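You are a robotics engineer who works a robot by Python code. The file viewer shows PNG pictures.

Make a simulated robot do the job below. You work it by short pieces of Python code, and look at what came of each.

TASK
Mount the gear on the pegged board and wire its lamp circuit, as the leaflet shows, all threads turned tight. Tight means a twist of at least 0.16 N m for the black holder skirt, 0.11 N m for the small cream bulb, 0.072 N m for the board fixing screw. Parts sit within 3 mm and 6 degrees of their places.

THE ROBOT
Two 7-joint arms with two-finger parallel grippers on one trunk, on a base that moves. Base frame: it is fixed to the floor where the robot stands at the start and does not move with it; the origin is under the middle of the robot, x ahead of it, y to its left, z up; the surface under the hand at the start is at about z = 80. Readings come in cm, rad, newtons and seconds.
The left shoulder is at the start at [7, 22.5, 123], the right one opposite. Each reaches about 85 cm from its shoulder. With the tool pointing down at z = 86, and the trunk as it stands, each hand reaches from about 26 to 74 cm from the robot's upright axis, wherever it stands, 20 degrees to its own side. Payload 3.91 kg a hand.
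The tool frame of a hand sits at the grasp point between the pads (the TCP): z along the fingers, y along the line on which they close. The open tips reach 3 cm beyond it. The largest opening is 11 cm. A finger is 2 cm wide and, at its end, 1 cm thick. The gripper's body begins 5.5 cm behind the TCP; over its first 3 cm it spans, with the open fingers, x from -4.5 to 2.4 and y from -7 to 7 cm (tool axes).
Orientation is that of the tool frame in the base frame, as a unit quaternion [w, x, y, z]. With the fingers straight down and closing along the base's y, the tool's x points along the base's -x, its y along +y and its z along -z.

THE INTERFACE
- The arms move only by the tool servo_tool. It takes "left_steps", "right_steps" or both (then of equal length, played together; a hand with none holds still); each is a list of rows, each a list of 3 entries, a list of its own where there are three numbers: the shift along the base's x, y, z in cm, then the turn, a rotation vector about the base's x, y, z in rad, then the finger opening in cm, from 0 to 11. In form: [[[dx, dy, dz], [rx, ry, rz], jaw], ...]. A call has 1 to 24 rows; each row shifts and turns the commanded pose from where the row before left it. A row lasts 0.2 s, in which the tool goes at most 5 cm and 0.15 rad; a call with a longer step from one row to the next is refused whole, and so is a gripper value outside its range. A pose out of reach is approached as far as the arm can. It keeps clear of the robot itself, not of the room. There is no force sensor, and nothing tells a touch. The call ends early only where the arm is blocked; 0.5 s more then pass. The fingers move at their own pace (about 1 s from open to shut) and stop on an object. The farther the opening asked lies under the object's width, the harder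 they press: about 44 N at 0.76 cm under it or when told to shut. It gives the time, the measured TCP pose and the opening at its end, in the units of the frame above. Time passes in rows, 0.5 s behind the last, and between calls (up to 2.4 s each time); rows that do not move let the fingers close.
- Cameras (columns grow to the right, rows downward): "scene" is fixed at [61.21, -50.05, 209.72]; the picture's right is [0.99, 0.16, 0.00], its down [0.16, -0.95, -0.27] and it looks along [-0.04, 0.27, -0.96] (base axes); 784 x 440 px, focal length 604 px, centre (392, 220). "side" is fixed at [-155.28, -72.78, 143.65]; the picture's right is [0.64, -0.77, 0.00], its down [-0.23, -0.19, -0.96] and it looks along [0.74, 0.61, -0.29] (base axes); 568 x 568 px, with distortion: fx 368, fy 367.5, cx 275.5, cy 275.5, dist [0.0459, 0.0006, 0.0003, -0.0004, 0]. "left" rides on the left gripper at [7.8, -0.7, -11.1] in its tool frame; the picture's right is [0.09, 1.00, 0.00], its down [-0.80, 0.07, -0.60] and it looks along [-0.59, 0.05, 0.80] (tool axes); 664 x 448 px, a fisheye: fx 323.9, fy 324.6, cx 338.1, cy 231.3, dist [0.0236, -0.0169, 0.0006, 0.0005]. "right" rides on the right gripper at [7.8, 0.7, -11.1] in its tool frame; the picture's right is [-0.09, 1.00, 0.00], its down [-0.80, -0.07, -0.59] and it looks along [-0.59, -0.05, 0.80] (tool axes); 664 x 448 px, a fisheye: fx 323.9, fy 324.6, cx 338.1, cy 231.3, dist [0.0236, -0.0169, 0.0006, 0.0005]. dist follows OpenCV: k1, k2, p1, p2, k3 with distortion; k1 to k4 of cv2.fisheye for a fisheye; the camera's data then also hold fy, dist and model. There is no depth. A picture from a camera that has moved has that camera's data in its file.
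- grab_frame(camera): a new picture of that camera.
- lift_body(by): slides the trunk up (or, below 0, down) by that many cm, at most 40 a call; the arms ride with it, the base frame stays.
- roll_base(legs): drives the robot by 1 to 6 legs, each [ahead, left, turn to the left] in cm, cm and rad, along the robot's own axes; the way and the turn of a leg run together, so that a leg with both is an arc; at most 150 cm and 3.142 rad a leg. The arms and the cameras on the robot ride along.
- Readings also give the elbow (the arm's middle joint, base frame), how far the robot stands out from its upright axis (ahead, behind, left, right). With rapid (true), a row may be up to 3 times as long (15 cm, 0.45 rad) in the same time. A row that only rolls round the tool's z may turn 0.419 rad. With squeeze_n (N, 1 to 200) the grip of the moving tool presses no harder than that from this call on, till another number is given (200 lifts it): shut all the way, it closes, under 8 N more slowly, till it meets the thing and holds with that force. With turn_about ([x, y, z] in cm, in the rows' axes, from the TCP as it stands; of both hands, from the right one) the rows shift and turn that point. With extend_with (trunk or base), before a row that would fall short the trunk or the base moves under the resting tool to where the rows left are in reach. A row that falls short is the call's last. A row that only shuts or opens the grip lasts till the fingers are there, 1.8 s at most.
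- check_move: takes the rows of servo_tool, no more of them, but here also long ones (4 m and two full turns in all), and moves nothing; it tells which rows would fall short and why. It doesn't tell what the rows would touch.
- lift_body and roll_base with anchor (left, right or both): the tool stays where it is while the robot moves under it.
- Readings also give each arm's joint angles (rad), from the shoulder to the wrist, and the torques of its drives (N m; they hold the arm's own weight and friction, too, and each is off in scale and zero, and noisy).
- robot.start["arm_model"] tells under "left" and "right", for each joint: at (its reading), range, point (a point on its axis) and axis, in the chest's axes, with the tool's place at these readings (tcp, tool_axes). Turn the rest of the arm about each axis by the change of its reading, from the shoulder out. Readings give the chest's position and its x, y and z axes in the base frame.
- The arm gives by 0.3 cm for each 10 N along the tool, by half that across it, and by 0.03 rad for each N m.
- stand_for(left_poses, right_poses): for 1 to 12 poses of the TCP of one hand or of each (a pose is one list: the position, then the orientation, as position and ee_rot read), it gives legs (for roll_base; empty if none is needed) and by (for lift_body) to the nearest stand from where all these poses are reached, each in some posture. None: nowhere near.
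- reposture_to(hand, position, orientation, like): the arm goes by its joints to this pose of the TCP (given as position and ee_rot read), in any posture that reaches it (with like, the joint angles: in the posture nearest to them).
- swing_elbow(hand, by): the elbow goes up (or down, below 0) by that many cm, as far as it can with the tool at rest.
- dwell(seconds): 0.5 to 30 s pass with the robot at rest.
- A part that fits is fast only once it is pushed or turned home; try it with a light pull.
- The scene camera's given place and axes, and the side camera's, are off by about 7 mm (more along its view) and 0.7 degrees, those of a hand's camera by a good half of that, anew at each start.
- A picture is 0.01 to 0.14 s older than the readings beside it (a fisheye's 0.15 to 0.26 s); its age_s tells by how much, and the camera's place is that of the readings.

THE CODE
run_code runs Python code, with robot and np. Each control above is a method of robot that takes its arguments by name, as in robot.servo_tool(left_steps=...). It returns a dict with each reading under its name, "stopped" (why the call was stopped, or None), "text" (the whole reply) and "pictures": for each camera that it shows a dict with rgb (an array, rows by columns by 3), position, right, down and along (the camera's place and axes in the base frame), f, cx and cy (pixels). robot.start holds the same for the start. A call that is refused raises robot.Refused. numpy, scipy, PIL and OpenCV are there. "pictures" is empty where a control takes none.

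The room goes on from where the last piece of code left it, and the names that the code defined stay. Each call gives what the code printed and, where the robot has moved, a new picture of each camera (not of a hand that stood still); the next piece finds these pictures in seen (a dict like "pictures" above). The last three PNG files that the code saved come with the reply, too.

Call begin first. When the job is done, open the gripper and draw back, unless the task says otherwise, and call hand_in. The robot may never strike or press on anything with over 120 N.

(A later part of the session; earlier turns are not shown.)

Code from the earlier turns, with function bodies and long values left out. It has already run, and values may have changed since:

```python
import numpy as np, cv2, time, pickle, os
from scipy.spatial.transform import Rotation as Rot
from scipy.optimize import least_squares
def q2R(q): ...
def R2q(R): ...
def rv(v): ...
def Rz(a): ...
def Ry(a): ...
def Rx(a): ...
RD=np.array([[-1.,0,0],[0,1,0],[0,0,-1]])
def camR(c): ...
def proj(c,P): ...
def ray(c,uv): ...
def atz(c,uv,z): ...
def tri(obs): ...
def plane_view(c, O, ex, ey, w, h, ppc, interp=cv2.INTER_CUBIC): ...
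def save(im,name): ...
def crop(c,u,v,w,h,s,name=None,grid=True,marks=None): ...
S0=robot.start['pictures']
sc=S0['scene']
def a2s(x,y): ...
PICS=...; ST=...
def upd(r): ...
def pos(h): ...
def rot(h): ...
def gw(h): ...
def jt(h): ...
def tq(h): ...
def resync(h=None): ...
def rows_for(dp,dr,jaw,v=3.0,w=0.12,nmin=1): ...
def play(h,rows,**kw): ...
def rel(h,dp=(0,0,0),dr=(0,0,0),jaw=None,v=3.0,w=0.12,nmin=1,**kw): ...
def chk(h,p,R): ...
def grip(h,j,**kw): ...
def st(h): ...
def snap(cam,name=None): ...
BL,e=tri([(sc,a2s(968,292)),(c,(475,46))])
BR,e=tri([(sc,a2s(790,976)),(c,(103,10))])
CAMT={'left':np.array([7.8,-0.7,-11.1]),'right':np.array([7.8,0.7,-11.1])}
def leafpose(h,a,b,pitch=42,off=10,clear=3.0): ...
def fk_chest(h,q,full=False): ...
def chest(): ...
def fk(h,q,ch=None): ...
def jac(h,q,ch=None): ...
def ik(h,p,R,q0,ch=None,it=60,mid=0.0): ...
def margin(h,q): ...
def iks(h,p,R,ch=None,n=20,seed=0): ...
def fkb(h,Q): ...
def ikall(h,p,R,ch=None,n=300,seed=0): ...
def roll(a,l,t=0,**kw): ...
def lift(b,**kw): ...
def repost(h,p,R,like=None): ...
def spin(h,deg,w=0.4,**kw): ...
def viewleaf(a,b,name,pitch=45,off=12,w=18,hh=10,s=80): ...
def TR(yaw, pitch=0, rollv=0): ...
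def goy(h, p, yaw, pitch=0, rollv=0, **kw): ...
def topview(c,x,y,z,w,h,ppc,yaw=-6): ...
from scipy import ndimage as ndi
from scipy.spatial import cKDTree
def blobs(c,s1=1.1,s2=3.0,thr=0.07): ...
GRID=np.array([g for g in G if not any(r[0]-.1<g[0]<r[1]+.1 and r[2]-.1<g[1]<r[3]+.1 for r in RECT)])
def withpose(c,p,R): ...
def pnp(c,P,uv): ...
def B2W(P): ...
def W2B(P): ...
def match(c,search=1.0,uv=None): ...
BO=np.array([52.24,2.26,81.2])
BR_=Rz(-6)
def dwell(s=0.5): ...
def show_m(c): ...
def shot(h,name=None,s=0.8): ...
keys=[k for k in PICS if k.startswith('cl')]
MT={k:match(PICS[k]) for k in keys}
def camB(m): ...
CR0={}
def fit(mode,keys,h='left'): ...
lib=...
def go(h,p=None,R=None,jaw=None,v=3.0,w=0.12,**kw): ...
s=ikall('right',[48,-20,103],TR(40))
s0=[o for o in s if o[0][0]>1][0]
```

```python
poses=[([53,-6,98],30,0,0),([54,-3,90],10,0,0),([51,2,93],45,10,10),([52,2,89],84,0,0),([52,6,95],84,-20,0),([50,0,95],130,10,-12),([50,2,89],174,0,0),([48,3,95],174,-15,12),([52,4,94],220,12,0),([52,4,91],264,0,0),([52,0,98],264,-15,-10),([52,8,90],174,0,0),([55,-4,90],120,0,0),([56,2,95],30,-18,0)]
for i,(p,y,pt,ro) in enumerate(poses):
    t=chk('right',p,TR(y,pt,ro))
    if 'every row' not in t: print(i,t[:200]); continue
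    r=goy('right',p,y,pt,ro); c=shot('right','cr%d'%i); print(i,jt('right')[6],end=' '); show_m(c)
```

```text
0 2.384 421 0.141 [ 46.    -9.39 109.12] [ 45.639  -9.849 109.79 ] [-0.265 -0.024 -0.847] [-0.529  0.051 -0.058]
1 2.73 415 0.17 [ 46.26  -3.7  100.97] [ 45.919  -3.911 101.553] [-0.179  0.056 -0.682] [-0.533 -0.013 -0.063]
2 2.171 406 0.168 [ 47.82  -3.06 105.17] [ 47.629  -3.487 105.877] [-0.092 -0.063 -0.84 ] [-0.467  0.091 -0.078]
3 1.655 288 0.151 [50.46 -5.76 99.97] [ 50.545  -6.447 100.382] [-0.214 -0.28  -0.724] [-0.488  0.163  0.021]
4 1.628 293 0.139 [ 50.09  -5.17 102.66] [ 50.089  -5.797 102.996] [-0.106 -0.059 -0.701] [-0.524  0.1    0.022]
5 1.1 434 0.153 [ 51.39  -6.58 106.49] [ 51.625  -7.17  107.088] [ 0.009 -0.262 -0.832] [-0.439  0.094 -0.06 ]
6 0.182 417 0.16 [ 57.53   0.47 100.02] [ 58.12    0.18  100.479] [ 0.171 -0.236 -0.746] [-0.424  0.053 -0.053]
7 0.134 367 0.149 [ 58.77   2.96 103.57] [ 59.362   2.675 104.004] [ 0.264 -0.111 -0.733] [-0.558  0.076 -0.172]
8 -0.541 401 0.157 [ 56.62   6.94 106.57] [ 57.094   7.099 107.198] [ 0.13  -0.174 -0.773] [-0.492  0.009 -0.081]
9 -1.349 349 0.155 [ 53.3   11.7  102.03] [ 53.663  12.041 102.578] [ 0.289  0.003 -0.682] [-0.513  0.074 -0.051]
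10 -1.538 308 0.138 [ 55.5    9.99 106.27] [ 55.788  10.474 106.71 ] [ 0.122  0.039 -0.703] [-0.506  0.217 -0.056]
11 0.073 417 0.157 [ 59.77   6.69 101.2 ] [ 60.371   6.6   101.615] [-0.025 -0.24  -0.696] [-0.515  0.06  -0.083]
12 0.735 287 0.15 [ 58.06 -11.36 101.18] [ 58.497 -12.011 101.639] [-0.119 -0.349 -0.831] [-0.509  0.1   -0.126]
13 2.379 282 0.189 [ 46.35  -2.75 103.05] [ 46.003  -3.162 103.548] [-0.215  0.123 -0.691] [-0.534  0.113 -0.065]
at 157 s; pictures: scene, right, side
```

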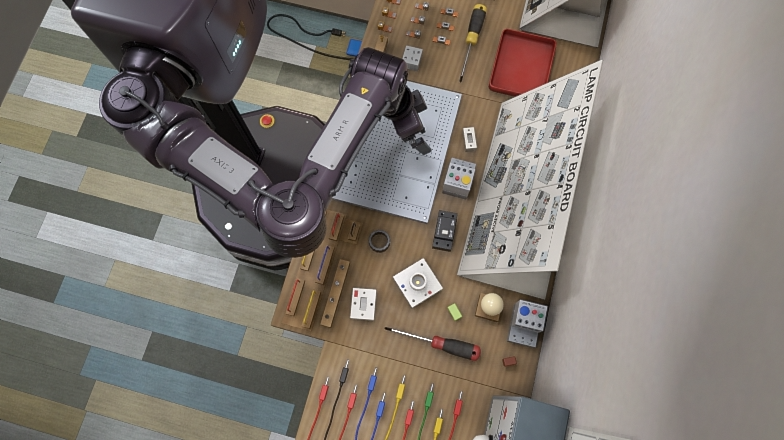

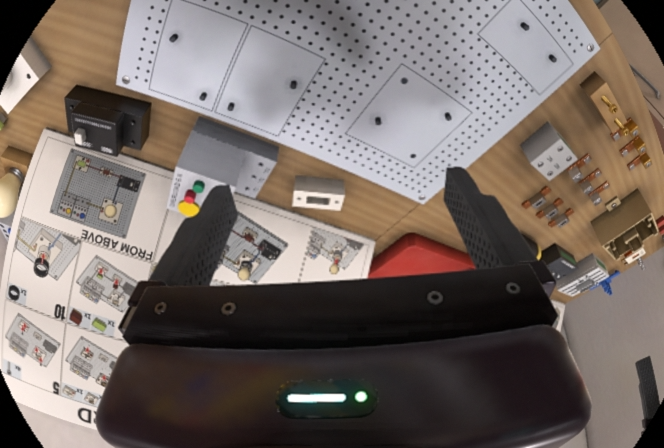

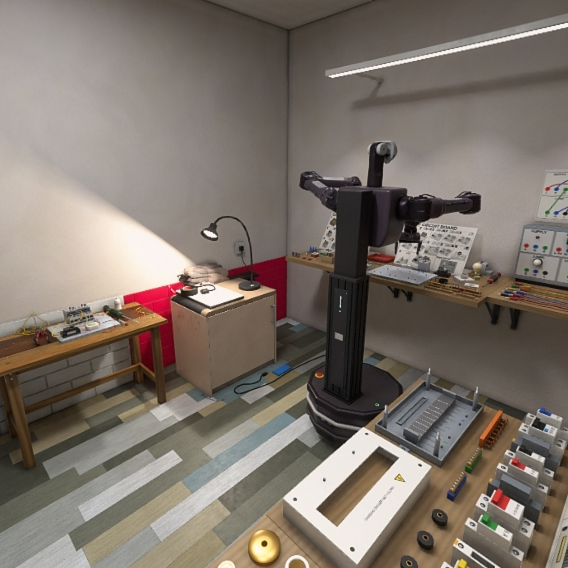

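```python
keysL=[k for k in PICS if k.startswith('cl')]; keysR=[k for k in PICS if k.startswith('cr')]; keys=keysL+keysR
for k in keysR: MT[k]=match(PICS[k]); MT[k]['pb'],MT[k]['Rb']=camB(MT[k])
from scipy.sparse import lil_matrix
def ba(keys,free):
    def mk(x,i,k):
        m=MT[k]; c=withpose(PICS[k],m['pb']+x[8+6*i:11+6*i],m['Rb']@rv(x[11+6*i:14+6*i]))
        g=x[:8]*free
        c['f']+=g[0]; c['fy']+=g[0]+g[1]; c['cx']+=g[2]; c['cy']+=g[3]; c['dist']=c['dist']+np.array([g[4],g[5],0,0])
        P=GRID[m['idx']]*np.array([1+g[6],1,1]); P[:,0]+=g[7]*P[:,1]
        return c,P
    def res(x):
        out=[]
        for i,k in enumerate(keys):
            c,P=mk(x,i,k); out.append((proj(c,P)-MT[k]['uv']).ravel())
        return np.concatenate(out)
    s=least_squares(res,np.zeros(8+6*len(keys)),loss='soft_l1',f_scale=0.3,x_scale='jac')
    print(s.x[:8]*free,np.sqrt((s.fun**2).mean())); return s
for kk in (keysL,keysR):
    ba(kk,np.zeros(8)); ba(kk,np.array([0,0,0,0,0,0,1,1.])); s=ba(kk,np.ones(8))
print(PICS['cl0']['f'],PICS['cl0']['cx'])
```

```text
[ 0.  0.  0.  0. -0. -0. -0. -0.] 0.11094226483755208
[ 0.    -0.    -0.    -0.    -0.    -0.    -0.    -0.001] 0.10864283847797611
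[ 0.355 -0.215  0.692 -0.005 -0.001  0.001  0.    -0.001] 0.1054140480835097
[0. 0. 0. 0. 0. 0. 0. 0.] 0.11048590787748616
[ 0.     0.     0.     0.     0.     0.     0.    -0.001] 0.10797226128590191
[ 0.349 -0.279  0.957 -0.028  0.001 -0.001  0.001 -0.   ] 0.10359635375200504
323.9 338.1
at 157 s; pictures: none, as the robot has not moved
```

```python
lib = r'''
def tool_raw(c):
    h=c['hand']; Rc=camR(c)@CR0[h].T
    R=c['tR']@rv(0.6*Rot.from_matrix(c['tR'].T@Rc).as_rotvec())
    p=0.5*(c['tp']+np.array(c['position'])-Rc@CAMT[h])
    return p,R
'''
exec(lib)
# nominal mount as the given data imply
for h,kk in (('left',keysL),('right',keysR)):
    A=[PICS[k]['tR'].T@(PICS[k]['position']-PICS[k]['tp']) for k in kk]; print(h,np.mean(A,0),np.std(A,0))
    A=[np.degrees(Rot.from_matrix(CR0[h].T@PICS[k]['tR'].T@camR(PICS[k])).as_rotvec()) for k in kk]; print(np.mean(A,0),np.std(A,0))
def fullba(keys,intr=1.0):
    T0={k:tool_raw(PICS[k]) for k in keys}; NG=9+24
    def cam(x,i,k):
        h=PICS[k]['hand']; o=9+(0 if h=='left' else 12); g=x[o+6:o+12]
        p,R=T0[k]; d=x[NG+6*i:NG+6*i+6]; p=p+d[:3]; R=R@rv(d[3:])
        c=withpose(PICS[k],p+R@(CAMT[h]+x[o:o+3]),R@CR0[h]@rv(x[o+3:o+6]))
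        c['f']+=g[0]; c['fy']+=g[0]+g[1]; c['cx']+=g[2]; c['cy']+=g[3]; c['dist']=c['dist']+np.array([g[4],g[5],0,0]); return c
    def res(x):
        out=[]; Rb=rv(x[3:6])@BR_
        for i,k in enumerate(keys):
            P=GRID[MT[k]['idx']]*np.array([1+x[6]+x[7],1+x[6],1]); P[:,0]+=x[8]*P[:,1]
            e=(proj(cam(x,i,k),BO+x[:3]+P@Rb.T)-MT[k]['uv']).ravel()
            out.append(np.clip(e,-50,50)/0.25); d=x[NG+6*i:NG+6*i+6]; out.append(np.r_[d[:3]/0.045,d[3:]/0.0008])
        for o in (15,27): out.append(x[o:o+6]/np.array([1,.5,1,1,.005,.005])/intr)
        return np.concatenate(out)
    n=NG+6*len(keys); rows=sum(2*len(MT[k]['idx'])+6 for k in keys)+12; Sp=lil_matrix((rows,n)); r=0
    for i,k in enumerate(keys):
        m=2*len(MT[k]['idx'])+6; Sp[r:r+m,:NG]=1; Sp[r:r+m,NG+6*i:NG+6*i+6]=1; r+=m
    Sp[r:,:NG]=1
    from scipy.optimize._numdiff import approx_derivative
    x=np.zeros(n)
    for it in range(5):
        f=res(x); J=approx_derivative(res,x,abs_step=1e-6,method='2-point',sparsity=Sp.tocsr()); H=(J.T@J).toarray(); x=x-np.linalg.solve(H,J.T@f)
    sd=np.sqrt(np.diag(np.linalg.inv(H)))
    print('board',x[:3],np.degrees(x[3:6]),x[6:9]*100,'sd',sd[:3],sd[6]*100)
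    for o in (9,21): print(x[o:o+3],np.degrees(x[o+3:o+6]),x[o+6:o+12],'sd',sd[o:o+3],np.degrees(sd[o+3:o+6]))
    D=x[NG:].reshape(-1,6); print('pose res',D[:,:3].std(0),np.degrees(D[:,3:].std(0)),D[:13,:3].mean(0),D[13:,:3].mean(0), np.sqrt((res(x)**2).mean())*.25)
    return x
x0=fullba(keys,1e-3); x1=fullba(keys,1.0)
```

```text
left [  7.819  -0.712 -11.196] [0.105 0.069 0.082]
[-0.036  0.024  0.047] [0.075 0.106 0.055]
right [  7.851   0.685 -11.034] [0.075 0.09  0.069]
[ 0.011 -0.017  0.012] [0.066 0.073 0.072]
board [-0.113  0.143  0.233] [-0.011 -0.023 -0.11 ] [-1.825  0.004 -0.065] sd [0.009 0.009 0.049] 0.16272426777627597
[ 0.052 -0.107  0.408] [-0.185  0.219  0.127] [ 0. -0.  0.  0. -0. -0.] sd [0.017 0.014 0.044] [0.015 0.029 0.037]
[ 0.364  0.055 -0.313] [-0.486  0.025  0.006] [ 0. -0.  0.  0. -0. -0.] sd [0.019 0.014 0.045] [0.014 0.03  0.036]
pose res [0.042 0.036 0.044] [0.039 0.031 0.04 ] [-0.023  0.001 -0.001] [ 0.022 -0.001  0.001] 0.11005895891661054
board [-0.113  0.143  0.237] [-0.011 -0.025 -0.081] [-1.88   0.034 -0.055] sd [0.009 0.009 0.049] 0.16323343624310432
[ 0.047 -0.103  0.394] [-0.156  0.352  0.119] [ 0.425 -0.227  0.758 -0.019 -0.001  0.001] sd [0.019 0.014 0.045] [0.024 0.037 0.037]
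[ 0.356  0.061 -0.338] [-0.437  0.191 -0.001] [ 0.429 -0.23   0.957 -0.042  0.    -0.001] sd [0.022 0.015 0.046] [0.026 0.04  0.036]
pose res [0.042 0.035 0.044] [0.032 0.031 0.039] [-0.025  0.    -0.001] [ 0.023 -0.     0.001] 0.10604817499431947
at 157 s; pictures: none, as the robot has not moved
```

```python
x=x1
SC=np.array([1+x[6]+x[7],1+x[6],1]); GRID0=GRID.copy()
GRID=GRID0*SC; GRID[:,0]+=x[8]*GRID[:,1]; GT=cKDTree(GRID[:,:2]); PITCH=0.9*(1+x[6])
BO=BO+x[:3]; BYAW=-6+np.degrees(x[5]); BR_=Rz(BYAW)
HE={h:(CAMT[h]+x[o:o+3],CR0[h]@rv(x[o+3:o+6]),x[o+6:o+12].copy()) for h,o in (('left',9),('right',21))}
lib = r'''
def settool(c,p,R):
    h=c['hand']; d=withpose(c,p+R@HE[h][0],R@HE[h][1]); d['P']=np.array(p); d['R']=R; return d
def fixcam(c,board=True,verbose=False):
    if 'raw' in c: c=c['raw']
    h=c['hand']; g=HE[h][2]; p,R=tool_raw(c); d=settool(c,p,R); d['raw']=c
    d['f']=c['f']+g[0]; d['fy']=c['fy']+g[0]+g[1]; d['cx']=c['cx']+g[2]; d['cy']=c['cy']+g[3]; d['dist']=c['dist']+np.array([g[4],g[5],0,0])
    d['nd']=0; d['sd']=0.045
    if not board: return d
    uv=blobs(c)
    if len(uv)<12: return d
    r=ray(d,uv); uv=uv[r[:,2]<-0.25]
    Pb=W2B(atz(d,uv,BO[2])); k=(np.abs(Pb[:,0])<11.2)&(np.abs(Pb[:,1])<14.8); uv=uv[k]; Pb=Pb[k]
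    if len(uv)<12: return d
    ph=np.angle(np.exp(2j*np.pi*Pb[:,:2]/PITCH).mean(0))*PITCH/(2*np.pi)
    dd,ii=GT.query(Pb[:,:2]-ph); k=dd<0.2; cc=d; x=np.zeros(6)
    for it in range(3):
        if k.sum()<10: return d
        P=B2W(GRID[ii[k]]); U=uv[k]
        def f(x):
            e=(proj(settool(d,p+x[:3],R@rv(x[3:])),P)-U).ravel()/0.2
            e=np.sign(e)*np.sqrt(2*(np.sqrt(1+e*e)-1))
            return np.r_[e,x[:3]/0.05,x[3:]/0.0008]
        s=least_squares(f,x,x_scale=[1,1,1,.03,.03,.03]); x=s.x; cc=settool(d,p+x[:3],R@rv(x[3:]))
        dd,ii=GT.query(W2B(atz(cc,uv,BO[2]))[:,:2]); k=dd<(0.12 if it<1 else 0.07)
    if k.sum()<10 or np.abs(x[:3]).max()>0.25: 
        if verbose: print('board fix refused',x)
        return d
    cc['nd']=int(k.sum()); cc['dx']=x[:3]; cc['da']=np.degrees(x[3:])
    if verbose: print('dots',cc['nd'],'corr',x[:3],np.degrees(x[3:]))
    return cc
def look(h,name=None,s=0.8,board=True):
    if s: dwell(s)
    c=fixcam(snap(h),board)
    if name: PICS[name]=c
    return c
def TB(yaw=0,pitch=0,rollv=0): return TR(BYAW+yaw,pitch,rollv)
def topview(c,P,w,h,ppc,yaw=None):
    yaw=BYAW if yaw is None else yaw
    return plane_view(c,P,Rz(yaw)@np.array([0,-1,0.]),Rz(yaw)@np.array([-1,0,0.]),w,h,ppc)
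def tile(ims,n):
    ims=list(ims)
    H=max(i.shape[0] for i in ims); W=max(i.shape[1] for i in ims)
    ims=[np.pad(i,((0,H-i.shape[0]+2),(0,W-i.shape[1]+2),(0,0))) for i in ims]
    while len(ims)%n: ims.append(ims[0]*0)
    return np.vstack([np.hstack(ims[i:i+n]) for i in range(0,len(ims),n)])
def gripmask(c):
    # True where the gripper may hide the scene (rough)
    m=np.zeros(c['rgb'].shape[:2],np.uint8); g=c['gw']/2
    for sg in (-1,1):
        pts=np.array([[x,sg*(g+t),z] for x in (-1.1,1.1) for t,z in ((-.05,3.1),(1.1,3.1),(-.05,-6),(2.0,-6),(1.6,-1),(-.05,-1))])
        uv=proj(c,c['P']+pts@c['R'].T); cv2.fillConvexPoly(m,cv2.convexHull(uv.astype(np.int32)),1)
    m[262:]=np.maximum(m[262:],(np.arange(262,448)[:,None]>(275+ (np.arange(664)-330)*(0.045 if c['hand']=='left' else -0.045))[None,:]))
    return m>0
def visible(c,P,mg=6):
    if 'mask' not in c: c['mask']=cv2.dilate(gripmask(c).astype(np.uint8),np.ones((5,5)))>0
    uv=np.atleast_2d(proj(c,P)); u=np.round(uv).astype(int)
    ok=(u[:,0]>mg)&(u[:,0]<664-mg)&(u[:,1]>mg)&(u[:,1]<448-mg)&(np.hypot(uv[:,0]-338,uv[:,1]-231)<345)
    ok[ok]=~c['mask'][u[ok,1],u[ok,0]]
    return ok
'''
open('lib7.py','w').write(lib); exec(lib)
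for k in keys: PICS[k]=fixcam(PICS[k])
print(BO,BYAW,PITCH,[PICS[k]['nd'] for k in keys])
def px2b(u,v): return np.array([(306-v)/21*0.981,(416-u)/21*0.981,0])
FEAT={'h_s1':px2b(194,150),'h_p1':px2b(304,183),'h_p2':px2b(205,261),'h_s2':px2b(314,270),'rb_p1':px2b(543,89),'rb_p2':px2b(464,175),'ry_p1':px2b(594,88),'ry_p2':px2b(672,175),'m_p1':px2b(138,471),'m_p2':px2b(223,471),'f_p1':px2b(353,479),'f_p2':px2b(426,479),'s_p1':px2b(578,451),'s_p2':px2b(665,451),'s_s1':px2b(619,441),'s_s2':px2b(619,517)}
ims=[]
for n in ('h_p1','h_s2','s_p1','s_s1'):
    P=B2W(FEAT[n]); ks=[k for k in keys if visible(PICS[k],P,15)[0]]
    ks=sorted(ks,key=lambda k:np.linalg.norm(PICS[k]['position']-P))[:8]
    ims+=[topview(PICS[k],P,2,2,90) for k in ks]
save(tile(ims,8),'a.png')
```

```text
[52.127  2.403 81.437] -6.080718921824076 0.8830840792612568 [458, 443, 319, 410, 385, 340, 347, 378, 274, 408, 345, 430, 456, 426, 415, 406, 289, 294, 434, 417, 367, 401, 349, 308, 418, 287, 282]
at 157 s; pictures: a.png
```

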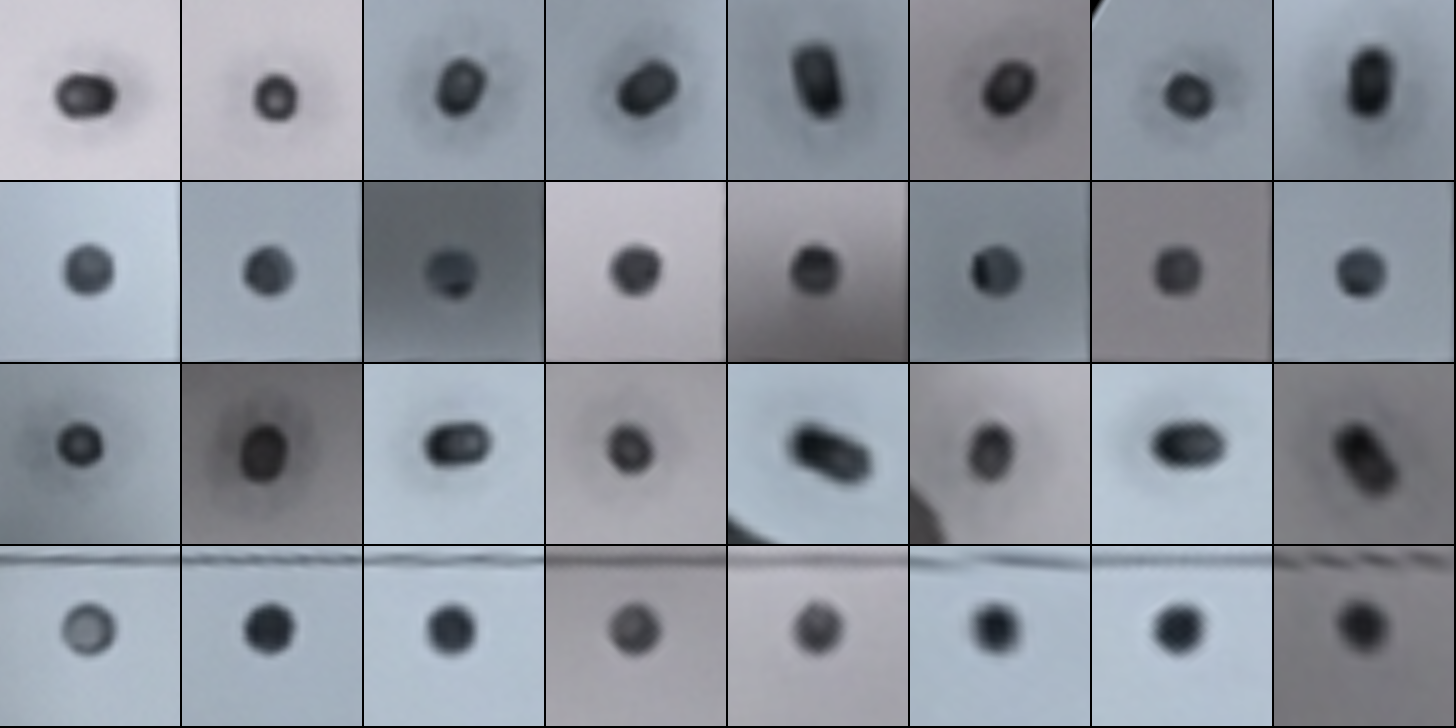

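```python
lib = r'''
def darkcen(c,P,rad=0.7,ppc=60,chan=None,sign=1):
    im=topview(c,P,2*rad+0.6,2*rad+0.6,ppc).astype(np.float32); g=im.mean(2) if chan is None else chan(im)
    n=g.shape[0]; yy,xx=np.mgrid[:n,:n]; r=np.hypot(xx-n/2,yy-n/2)/ppc
    ring=(r>rad)&(r<rad+0.15); A=np.c_[np.ones(ring.sum()),xx[ring],yy[ring]]; co=np.linalg.lstsq(A,g[ring],rcond=None)[0]
    bg=co[0]+co[1]*xx+co[2]*yy; d=sign*(bg-g); pk=np.percentile(d[r<rad],97)
    w=np.clip((d/pk-0.3)/0.3,0,1)*(r<rad); lab,nl=ndi.label(w>0)
    if nl==0: return None
    i=np.argmax(ndi.sum(w,lab,range(1,nl+1)))+1; m=ndi.binary_fill_holes(lab==i); w=np.maximum(w*m,ndi.binary_fill_holes((w>0.99)&m))
    cx=(w*xx).sum()/w.sum(); cy=(w*yy).sum()/w.sum()
    Q=np.asarray(P)+BR_@np.array([-(cy-n/2)/ppc,-(cx-n/2)/ppc,0])
    return proj(c,Q),2*np.sqrt(w.sum()/np.pi)/ppc,pk
def trifeat(cs,P,rad=0.7,it=2,**kw):
    for i in range(it):
        obs=[]; ds=[]
        for c in cs:
            o=darkcen(c,P,rad,**kw)
            if o is not None: obs.append((c,o[0])); ds.append(o[1])
        P,e=tri(obs); e=np.array(e); k=e<max(0.4,2.5*np.median(e))
        if k.sum()>=2: P,e2=tri([o for o,kk in zip(obs,k) if kk])
    return P,e,np.array(ds)
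'''
open('lib8.py','w').write(lib); exec(lib)
for n in FEAT:
    P=B2W(FEAT[n]+[0,0,0.25 if '_p' in n else 0]); ks=[k for k in keys if visible(PICS[k],P+np.array([[0,0,0],[.8,0,0],[-.8,0,0],[0,.8,0],[0,-.8,0]]),6).all()]
    ks=sorted(ks,key=lambda k:np.linalg.norm(PICS[k]['position']-P))[:14]
    Q,e,ds=trifeat([PICS[k] for k in ks],P,0.6); FEAT[n]=W2B(Q); print(n,FEAT[n],len(ks),np.median(e),ds.min().round(2))
# median mosaic
def mosaic(cs,P,w,h,ppc,yaw=None):
    yaw=BYAW if yaw is None else yaw
    ims=[];W=int(w*ppc);H=int(h*ppc)
    a=(np.arange(W)-W/2)/ppc; b=(np.arange(H)-H/2)/ppc
    PP=np.asarray(P,float)+a[None,:,None]*(Rz(yaw)@np.array([0,-1,0.]))+b[:,None,None]*(Rz(yaw)@np.array([-1,0,0.]))
    acc=np.zeros((H,W,3)); ws=np.zeros((H,W))
    for c in cs:
        im=topview(c,P,w,h,ppc,yaw).astype(float); v=visible(c,PP.reshape(-1,3)).reshape(H,W); d=np.linalg.norm(PP-c['position'],axis=2)
        wt=v*(20/d)**6; acc+=im*wt[...,None]; ws+=wt
    return (acc/np.maximum(ws,1e-9)[...,None]).astype(np.uint8)
MOS=mosaic([PICS[k] for k in keysL],BO,34,26,44); save(MOS,'a.png')
```

```text
h_s1 [ 7.274 10.379 -0.041] 11 0.06 0.51
h_p1 [5.688 5.191 0.249] 14 0.09 0.5
h_p2 [2.092 9.776 0.255] 14 0.045 0.51
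h_s2 [ 1.691  4.798 -0.056] 14 0.08499999999999999 0.53
rb_p1 [10.087 -5.78   0.249] 13 0.12 0.59
rb_p2 [ 6.091 -2.191  0.253] 14 0.095 0.57
ry_p1 [10.085 -8.174  0.253] 13 0.07 0.57
ry_p2 [  6.096 -11.766   0.257] 14 0.09 0.52
m_p1 [-7.686 12.874  0.252] 13 0.08 0.61
m_p2 [-7.684  8.879  0.253] 14 0.09 0.53
f_p1 [-7.98   2.894  0.248] 14 0.08499999999999999 0.51
f_p2 [-7.978 -0.498  0.252] 14 0.09 0.52
s_p1 [-6.681 -7.48   0.244] 14 0.065 0.51
s_p2 [ -6.68  -11.474   0.252] 14 0.07500000000000001 0.54
s_s1 [-6.237 -9.479 -0.047] 14 0.10500000000000001 0.51
s_s2 [-9.721 -9.469 -0.035] 10 0.09 0.51
at 157 s; pictures: a.png
```

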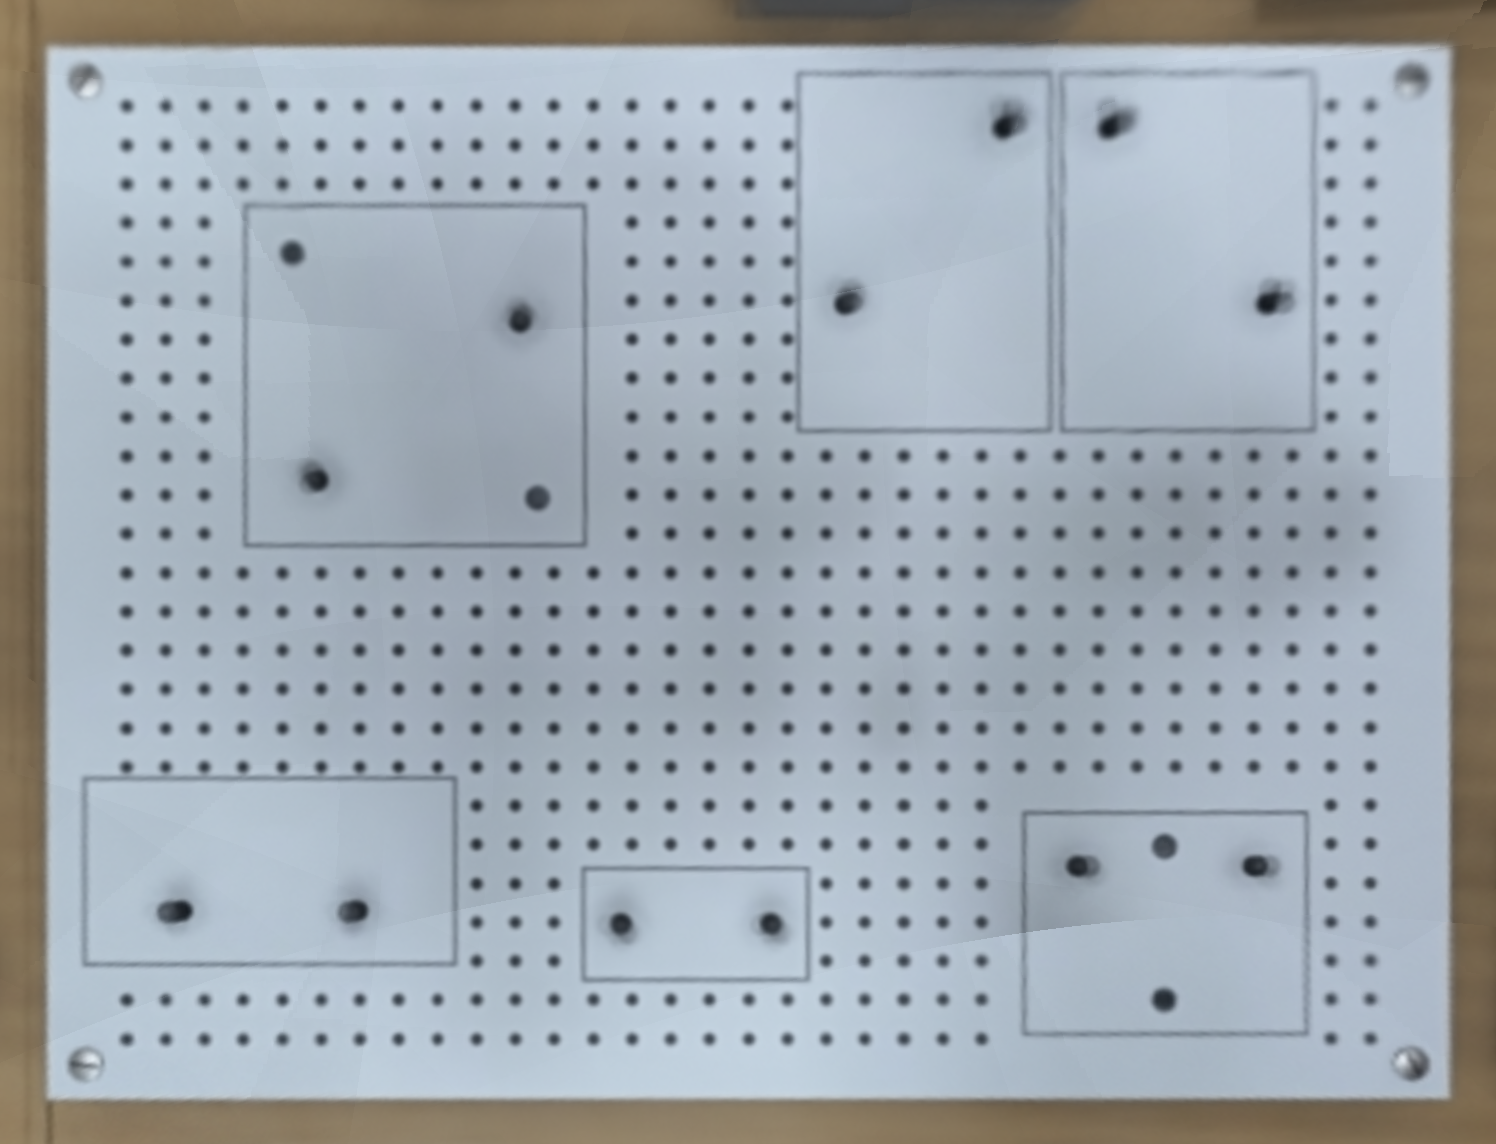

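```python
# rescale by 0.2 % so that the board measures 32 x 24
k_=1.002
GRID=GRID*k_; GT=cKDTree(GRID[:,:2]); PITCH*=k_; BO[2]-=0.002*21
for k in keys: PICS[k]=fixcam(PICS[k])
print(np.mean([PICS[k]['dx'] for k in keysL],0),np.mean([PICS[k]['dx'] for k in keysR],0),np.std([PICS[k]['dx'] for k in keys],0))
SEAT={'holder':(4.5,7.6),'rb':(7.3,-4.0),'ry':(7.3,-10.0),'mcb':(-6.8,10.9),'fuse':(-8.0,1.2),'switch':(-8.0,-9.5)}
go('right',[52,-14,102],TB(0))
roll(1,-22,0.004)
st('right'); st('left')
for n,p in [('fuse base',[69.67,8.0,81.5]),('ry',[68.4,-3.1,86]),('mcb',[67,-15,83]),('holder',[63,-27.2,82]),('switch',[52.2,-33.6,82]),('ring',[53.3,-19.5,82]),('green',[71.7,-31.9,81]),('bulb',[78.7,-29.8,85]),('rb',[86.5,-30.8,86]),('brown',[84.3,-40.2,81]),('wall',[89.6,-46.2,80]),('BR',BR),('TR',[85.6,-26.3,107]),('BL',BL)]: print(n,W2B(p))
```

```text
[-0.024  0.007  0.001] [ 0.028 -0.009  0.004] [0.043 0.037 0.045]
base [9.5, -14.87, -0.111] stopped None
right p [ 50.65 -36.2  101.87] rv(RD) [ 0.     0.229 -5.845] gw 11.0 q [ 2.129  0.717 -2.061  2.03  -1.293  0.321  2.82 ] t 160.7
left p [ 51.52  14.91 105.41] rv(RD) [ -0.117   0.233 -37.704] gw 11.01 q [ 2.683  1.192 -2.541  2.129 -1.477  0.346  1.792] t 160.7
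fuse base [16.852  7.424  0.105]
ry [16.765 -3.749  4.605]
mcb [ 16.633 -15.73    1.605]
holder [ 13.948 -28.285   0.605]
switch [  3.887 -35.793   0.605]
ring [  3.487 -21.656   0.605]
green [ 23.097 -32.037  -0.395]
bulb [ 29.835 -29.207   3.605]
rb [ 37.697 -29.375   4.605]
brown [ 36.505 -38.956  -0.395]
wall [ 42.411 -44.36   -1.395]
BR [ 21.032 -24.57   -0.302]
TR [ 36.326 -24.996  25.605]
BL [22.225 18.119 -1.814]
at 161 s; pictures: scene, right, left, side
```

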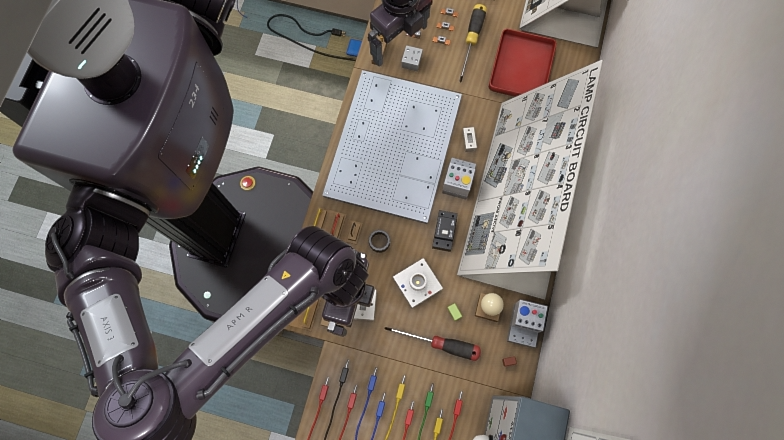

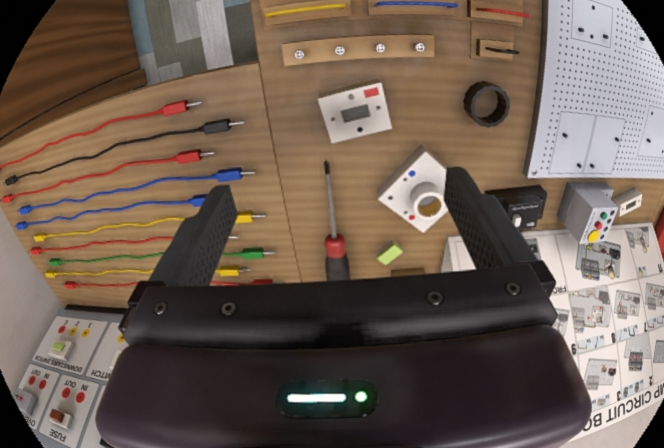

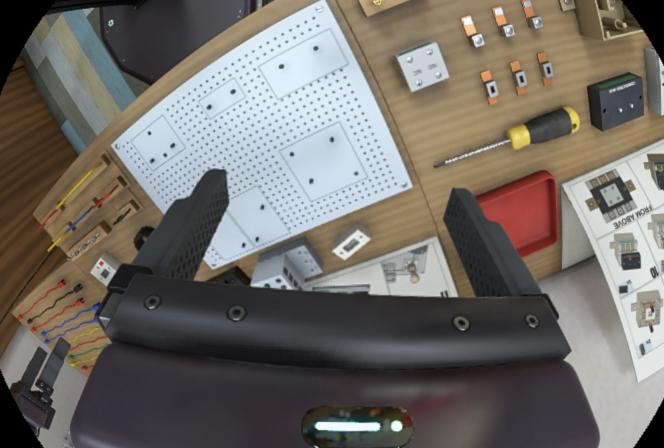

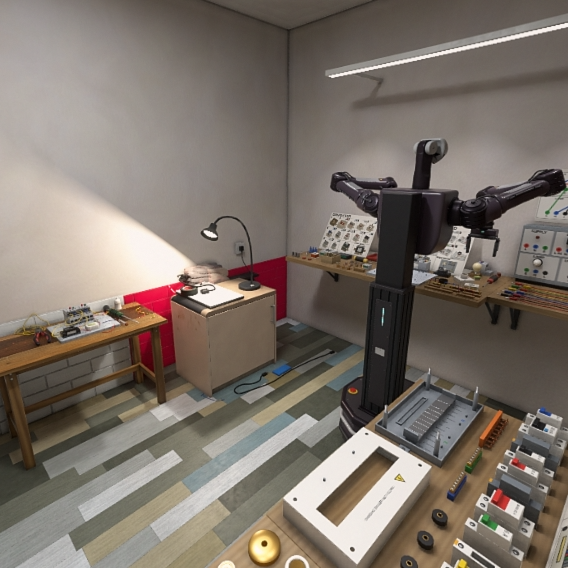

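```python
lib = r'''
def posb(h): return W2B(pos(h))
def gob(h,P,yaw=0,pitch=0,rollv=0,**kw): return go(h,B2W(P),TB(yaw,pitch,rollv),**kw)
def chkb(h,P,yaw=0,pitch=0,rollv=0): return chk(h,B2W(P),TB(yaw,pitch,rollv))
def okb(h,P,yaw=0,pitch=0,rollv=0):
    t=chkb(h,P,yaw,pitch,rollv)
    if 'every row' not in t: print(P,yaw,t[:330]); return False
    return True
def ypr(R):
    a=Rot.from_matrix(BR_.T@R@RD.T).as_euler('ZXY',degrees=True); return np.array([a[0],a[2],a[1]])
def sb(h): print(h,'B',posb(h),'yaw,pitch,roll',ypr(rot(h)),'gw',gw(h),'q',jt(h),'t',ST['t'])
def relb(h,d,**kw): return rel(h,BR_@np.array(d,float),**kw)
def tv(c,Pb,w,h,ppc,yaw=0): return topview(c,B2W(Pb),w,h,ppc,BYAW+yaw)
def pb(c,Pb): return proj(c,B2W(Pb))
def atzb(c,uv,Z): return W2B(atz(c,uv,BO[2]+Z))
def trib(obs):
    P,e=tri(obs); return W2B(P),e
def zoom(c,Pb,wcm=10,n=700,up=None,hcm=None):
    # virtual pinhole view aimed at Pb, world-up at the top unless given
    P=B2W(Pb); d=P-c['position']; d/=np.linalg.norm(d)
    u=np.array([0,0,1.]) if up is None else BR_@np.array(up,float)
    if abs(u@d)>0.97: u=-camR(c)[:,1]
    ex=np.cross(d,u); ex/=np.linalg.norm(ex); ey=np.cross(d,ex)
    return plane_view(c,P,ex,ey,wcm,hcm or wcm,n/wcm)
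'''
open('lib9.py','w').write(lib); exec(lib)
for i,(P,y,pt,ro) in enumerate([([14,-35,15],0,0,0),([24,-35,16],0,-20,0),([27,-40,16],35,-20,0)]):
    if okb('right',P,y,pt,ro):
        gob('right',P,y,pt,ro); c=look('right','s%d'%i); sb('right'); print(c['nd'])
save(tile([PICS['s%d'%i]['rgb'][:310] for i in range(3) if 's%d'%i in PICS],2),'a.png')
```

```text
right B [ 13.843 -35.044  15.205] yaw,pitch,roll [-0.343 -0.114  0.006] gw 11.0 q [ 1.929  0.408 -2.121  1.499 -1.189  0.349  2.644] t 163.0
35
right B [ 24.117 -34.905  16.085] yaw,pitch,roll [  0.219 -19.956  -0.249] gw 11.0 q [ 1.862  0.379 -2.086  1.332 -1.033  0.065  2.552] t 165.2
0
right B [ 27.222 -39.985  15.875] yaw,pitch,roll [ 34.998 -19.857  -0.007] gw 11.0 q [ 1.859  0.468 -2.187  1.173 -0.843  0.363  1.801] t 168.0
0
at 168 s; pictures: scene, right, side, a.png
```

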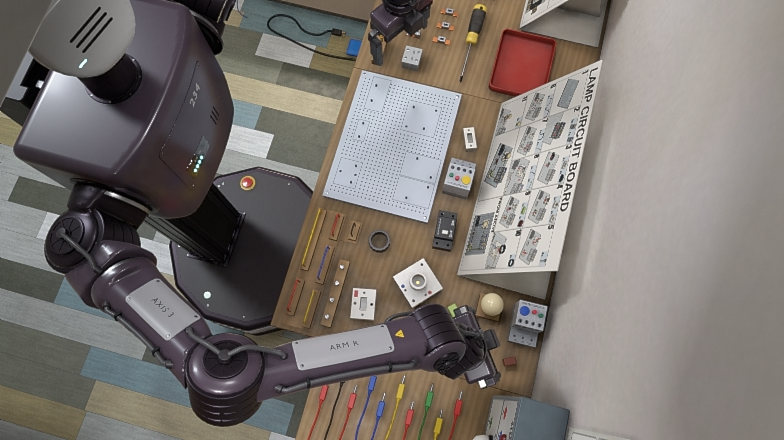

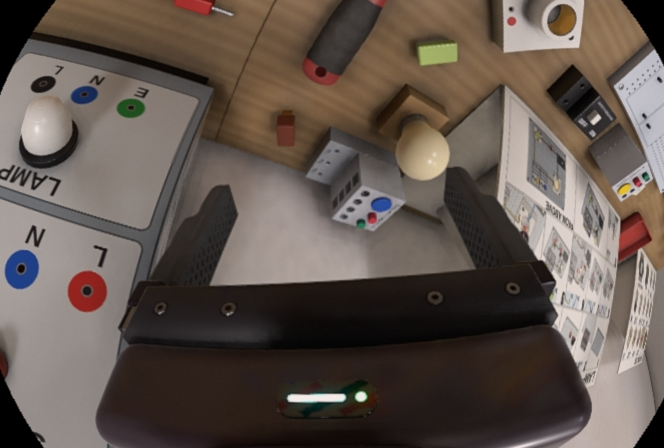

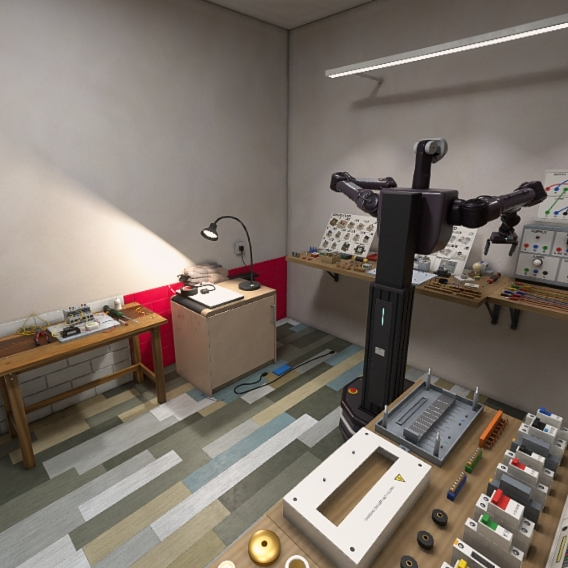

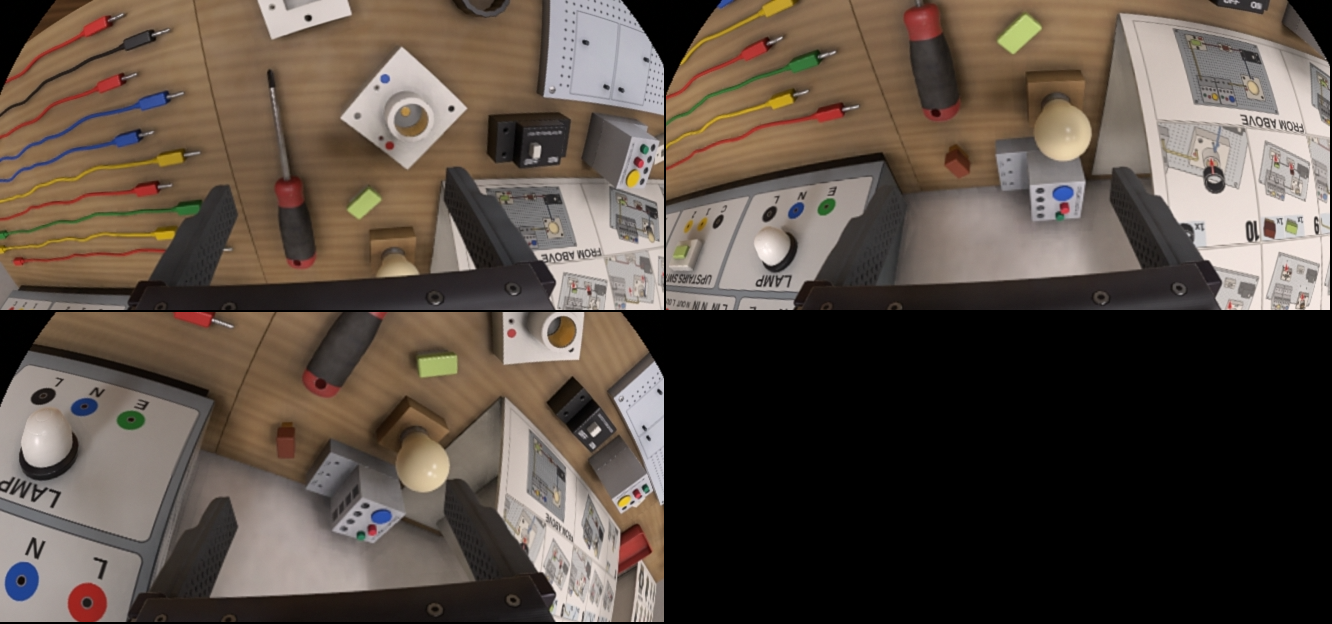

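```python
crop(PICS['s1'],360,150,280,200,5,'a.png'); crop(PICS['s2'],370,160,280,200,5,'b.png')
```

```text
at 168 s; pictures: a.png, b.png
```

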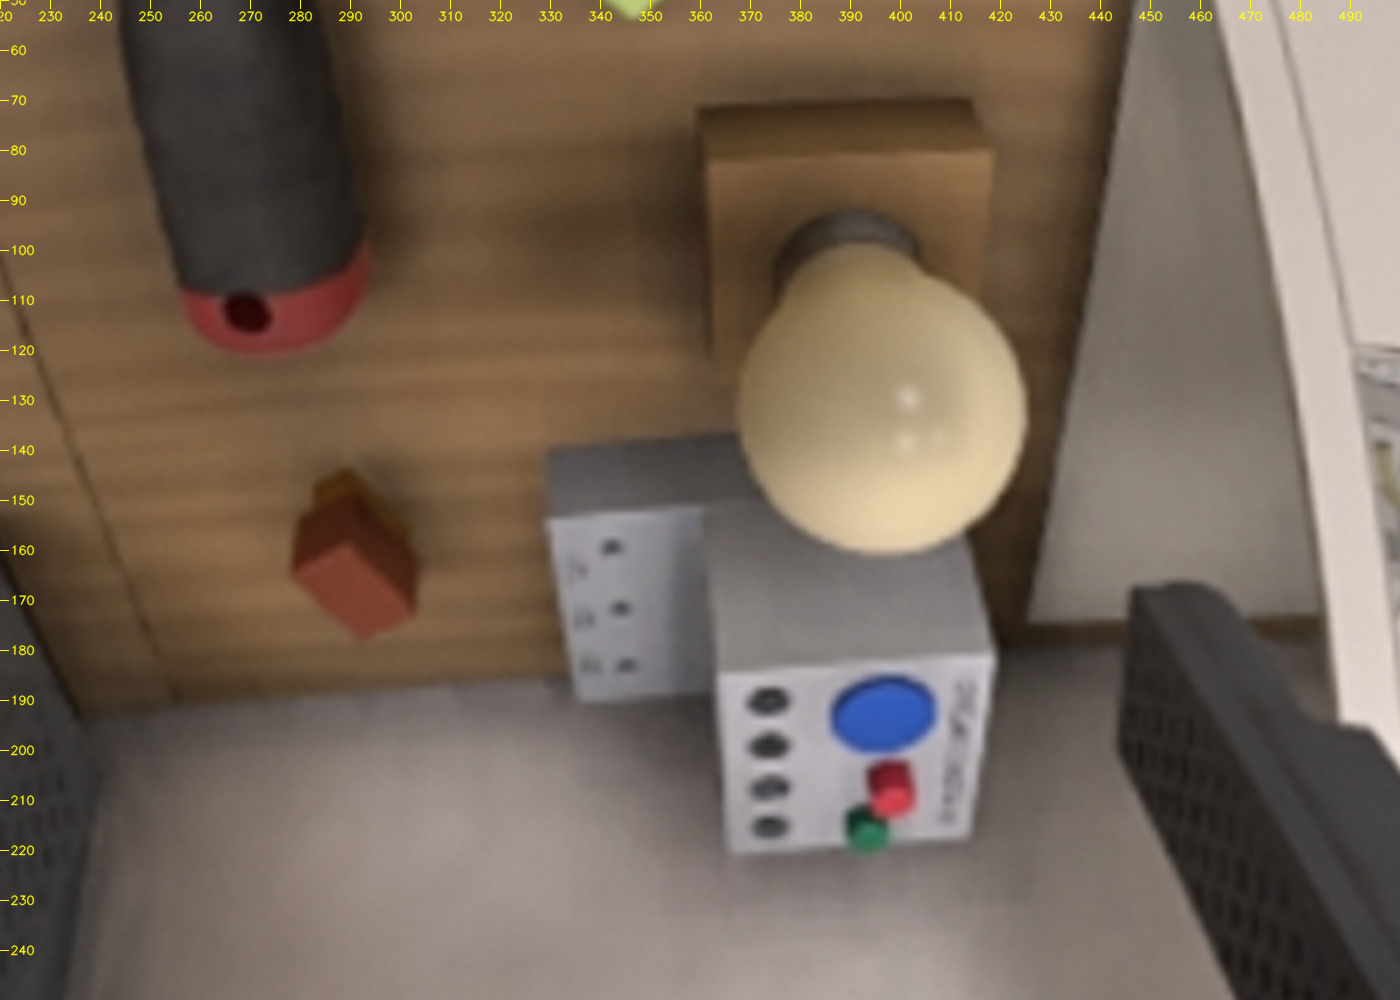

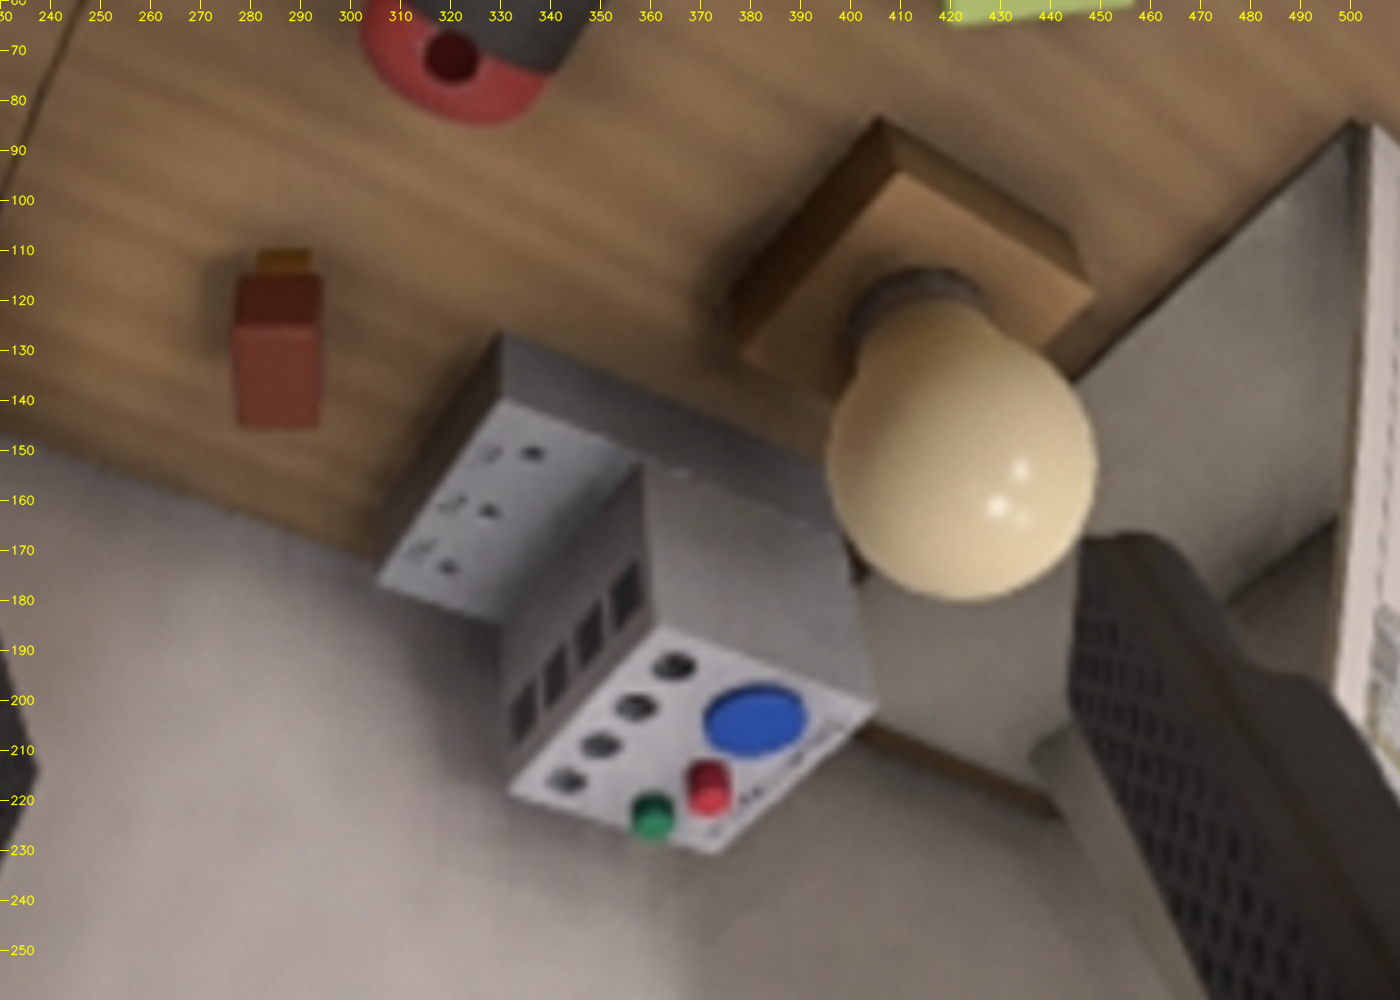

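```python
# scene camera from board features
sp=[((408,162),(12,16,0)),((806,258),(12*1,16,0)),((670,770),(12,-16,0)),((252,660),(-12,-16,0))]
sp[0]=((408,162),(-12,16,0))
sp+=[((704,323),FEAT['h_s1']),((585,386),FEAT['h_s2']),((655,395),FEAT['h_p1']),((615,308),FEAT['h_p2']),((465,221),FEAT['m_p1']),((446,282),FEAT['m_p2']),((322,564),FEAT['s_s2']),((381,580),FEAT['s_s1']),((585,670),FEAT['ry_p2']),((628,514),FEAT['rb_p2'])]
P=B2W(np.array([s[1] for s in sp],float)); U=np.array([a2s(*s[0]) for s in sp])
p0=sc['position']; R0=camR(sc)
f=lambda x:np.r_[(proj(withpose(sc,p0+x[:3],R0@rv(x[3:])),P)-U).ravel()/0.3,x[:3]/0.7,x[3:]/0.012]
s=least_squares(f,np.zeros(6)); SCN=withpose(sc,p0+s.x[:3],R0@rv(s.x[3:])); print(s.x,np.abs(s.fun[:-6]).max()*.3)
c1,c2=PICS['s1'],PICS['s2']
def A(x,y): return (c1,np.array([220+x/5,50+y/5]))
def Bq(x,y): return (c2,np.array([230+x/5,60+y/5]))
def Sq(x,y): return (SCN,a2s(x,y))
for n,o in [('top near-front',[A(720,668),Bq(661,624),Sq(1022,1188)]),('top near-back',[A(996,652),Bq(878,707),Sq(1040,1080)]),('top far-back',[A(970,836),Bq(715,854),Sq(1152,1103)]),('top far-front',[A(729,854),Bq(508,792),Sq(1133,1210)]),
 ('step near',[A(548,518),Bq(503,399),Sq(996,1245)]),('step far',[A(577,701),Bq(376,582),Sq(1103,1267)]),('bottom near',[A(546,450),Bq(499,332)]),('step inner',[A(702,505),Bq(641,457)]),
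 ('bulb c',[A(883,408),Bq(962,462),Sq(929,1097)]),('stand top',[A(706,160),Bq(902,170)]),('stand bot',[A(697,106),Bq(880,117)]),('brown top',[A(355,590),Bq(278,376)]),('dial',[A(883,716),Bq(755,722),Sq(1059,1124)]),('red',[A(893,800),Bq(710,800),Sq(1098,1128)])]:
    print(n,*trib(o))
```

```text
[-0.246 -0.122 -0.596 -0.006 -0.004  0.005] 0.4743319797169079
top near-front [ 34.389 -33.331   4.961] [2.42, 3.77, 2.62]
top near-back [ 34.223 -28.191   5.044] [0.68, 0.84, 0.56]
top far-back [ 39.959 -27.934   4.983] [0.59, 0.7, 0.21]
top far-front [ 40.026 -33.133   5.015] [0.92, 2.38, 1.65]
step near [ 34.523 -36.202   0.51 ] [0.48, 2.06, 1.03]
step far [ 40.094 -36.02    0.562] [0.79, 1.02, 0.3]
bottom near [ 34.29  -36.179  -1.272] [0.55, 0.58]
step inner [ 34.202 -33.149   0.817] [0.6, 0.61]
bulb c [ 29.081 -30.412   4.264] [0.46, 0.74, 0.4]
stand top [ 26.558 -32.834   0.605] [0.41, 0.39]
stand bot [ 26.601 -32.828  -1.278] [0.75, 0.72]
brown top [ 35.314 -40.16    1.246] [0.31, 0.35]
dial [ 35.576 -30.169   5.249] [0.37, 0.97, 0.51]
red [ 37.419 -29.947   5.814] [0.36, 0.75, 0.48]
at 168 s; pictures: none, as the robot has not moved
```

```python
ZT=-1.25
print('wall',atzb(c1,(300,187),ZT),atzb(c1,(240,193),ZT),atzb(c2,(240,149),ZT),atzb(c2,(440,224),ZT),atzb(SCN,a2s(1085,1460),ZT))
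print('leaf base',atzb(c1,(446,50),ZT),atzb(c1,(425,175),ZT),atzb(c2,(500,85),ZT),atzb(c2,(445,136),ZT),atzb(SCN,a2s(1143,1075),ZT))
print('leaf TR',trib([(SCN,a2s(1192,962)),(fixcam(PICS['leaf0'],False),(103,260)),(fixcam(PICS['l45'],False),proj(PICS['l45'],[85.6,-26.3,107.1]))][:2]))
print('leaf BR',trib([(SCN,a2s(790,976)),(c1,(454,14)),(c2,(504,85))]))
print('leaf TL',trib([(SCN,a2s(1368,122)),(fixcam(PICS['leaf0'],False),(422,287))]))
print('leaf BL',trib([(SCN,a2s(968,292)),(fixcam(PICS['leaf0'],False),(475,46))]))
print('panel',trib([(c1,(217,154)),(c2,(208,79))]),atzb(c1,(236,193),ZT),atzb(SCN,(493,396),20),atzb(SCN,(568,409),25))
crop(SCN,520,330,200,220,6,'a.png')
crop(S0['side'],480,220,176,180,7,'b.png')
```

```text
wall [ 41.077 -40.362  -1.25 ] [ 41.167 -47.931  -1.25 ] [ 41.16  -43.073  -1.25 ] [ 41.408 -14.231  -1.25 ] [ 41.586 -45.579  -1.25 ]
leaf base [ 24.558 -25.434  -1.25 ] [ 40.409 -25.568  -1.25 ] [ 21.415 -25.3    -1.25 ] [ 29.302 -25.41   -1.25 ] [ 40.546 -25.405  -1.25 ]
leaf TR (array([ 36.228, -25.42 ,  25.218]), [0.12, 0.15])
leaf BR (array([ 21.101, -25.19 ,  -0.999]), [0.04, 0.25, 0.13])
leaf TL (array([36.488, 16.472, 25.263]), [0.2, 0.28])
leaf BL (array([21.653, 16.945, -1.379]), [0.18, 0.37])
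panel (array([ 34.319, -48.432,  -1.232]), [0.42, 0.52]) [ 41.092 -48.438  -1.25 ] [ 30.904 -48.45   20.   ] [ 42.301 -47.369  25.   ]
at 168 s; pictures: a.png, b.png
```

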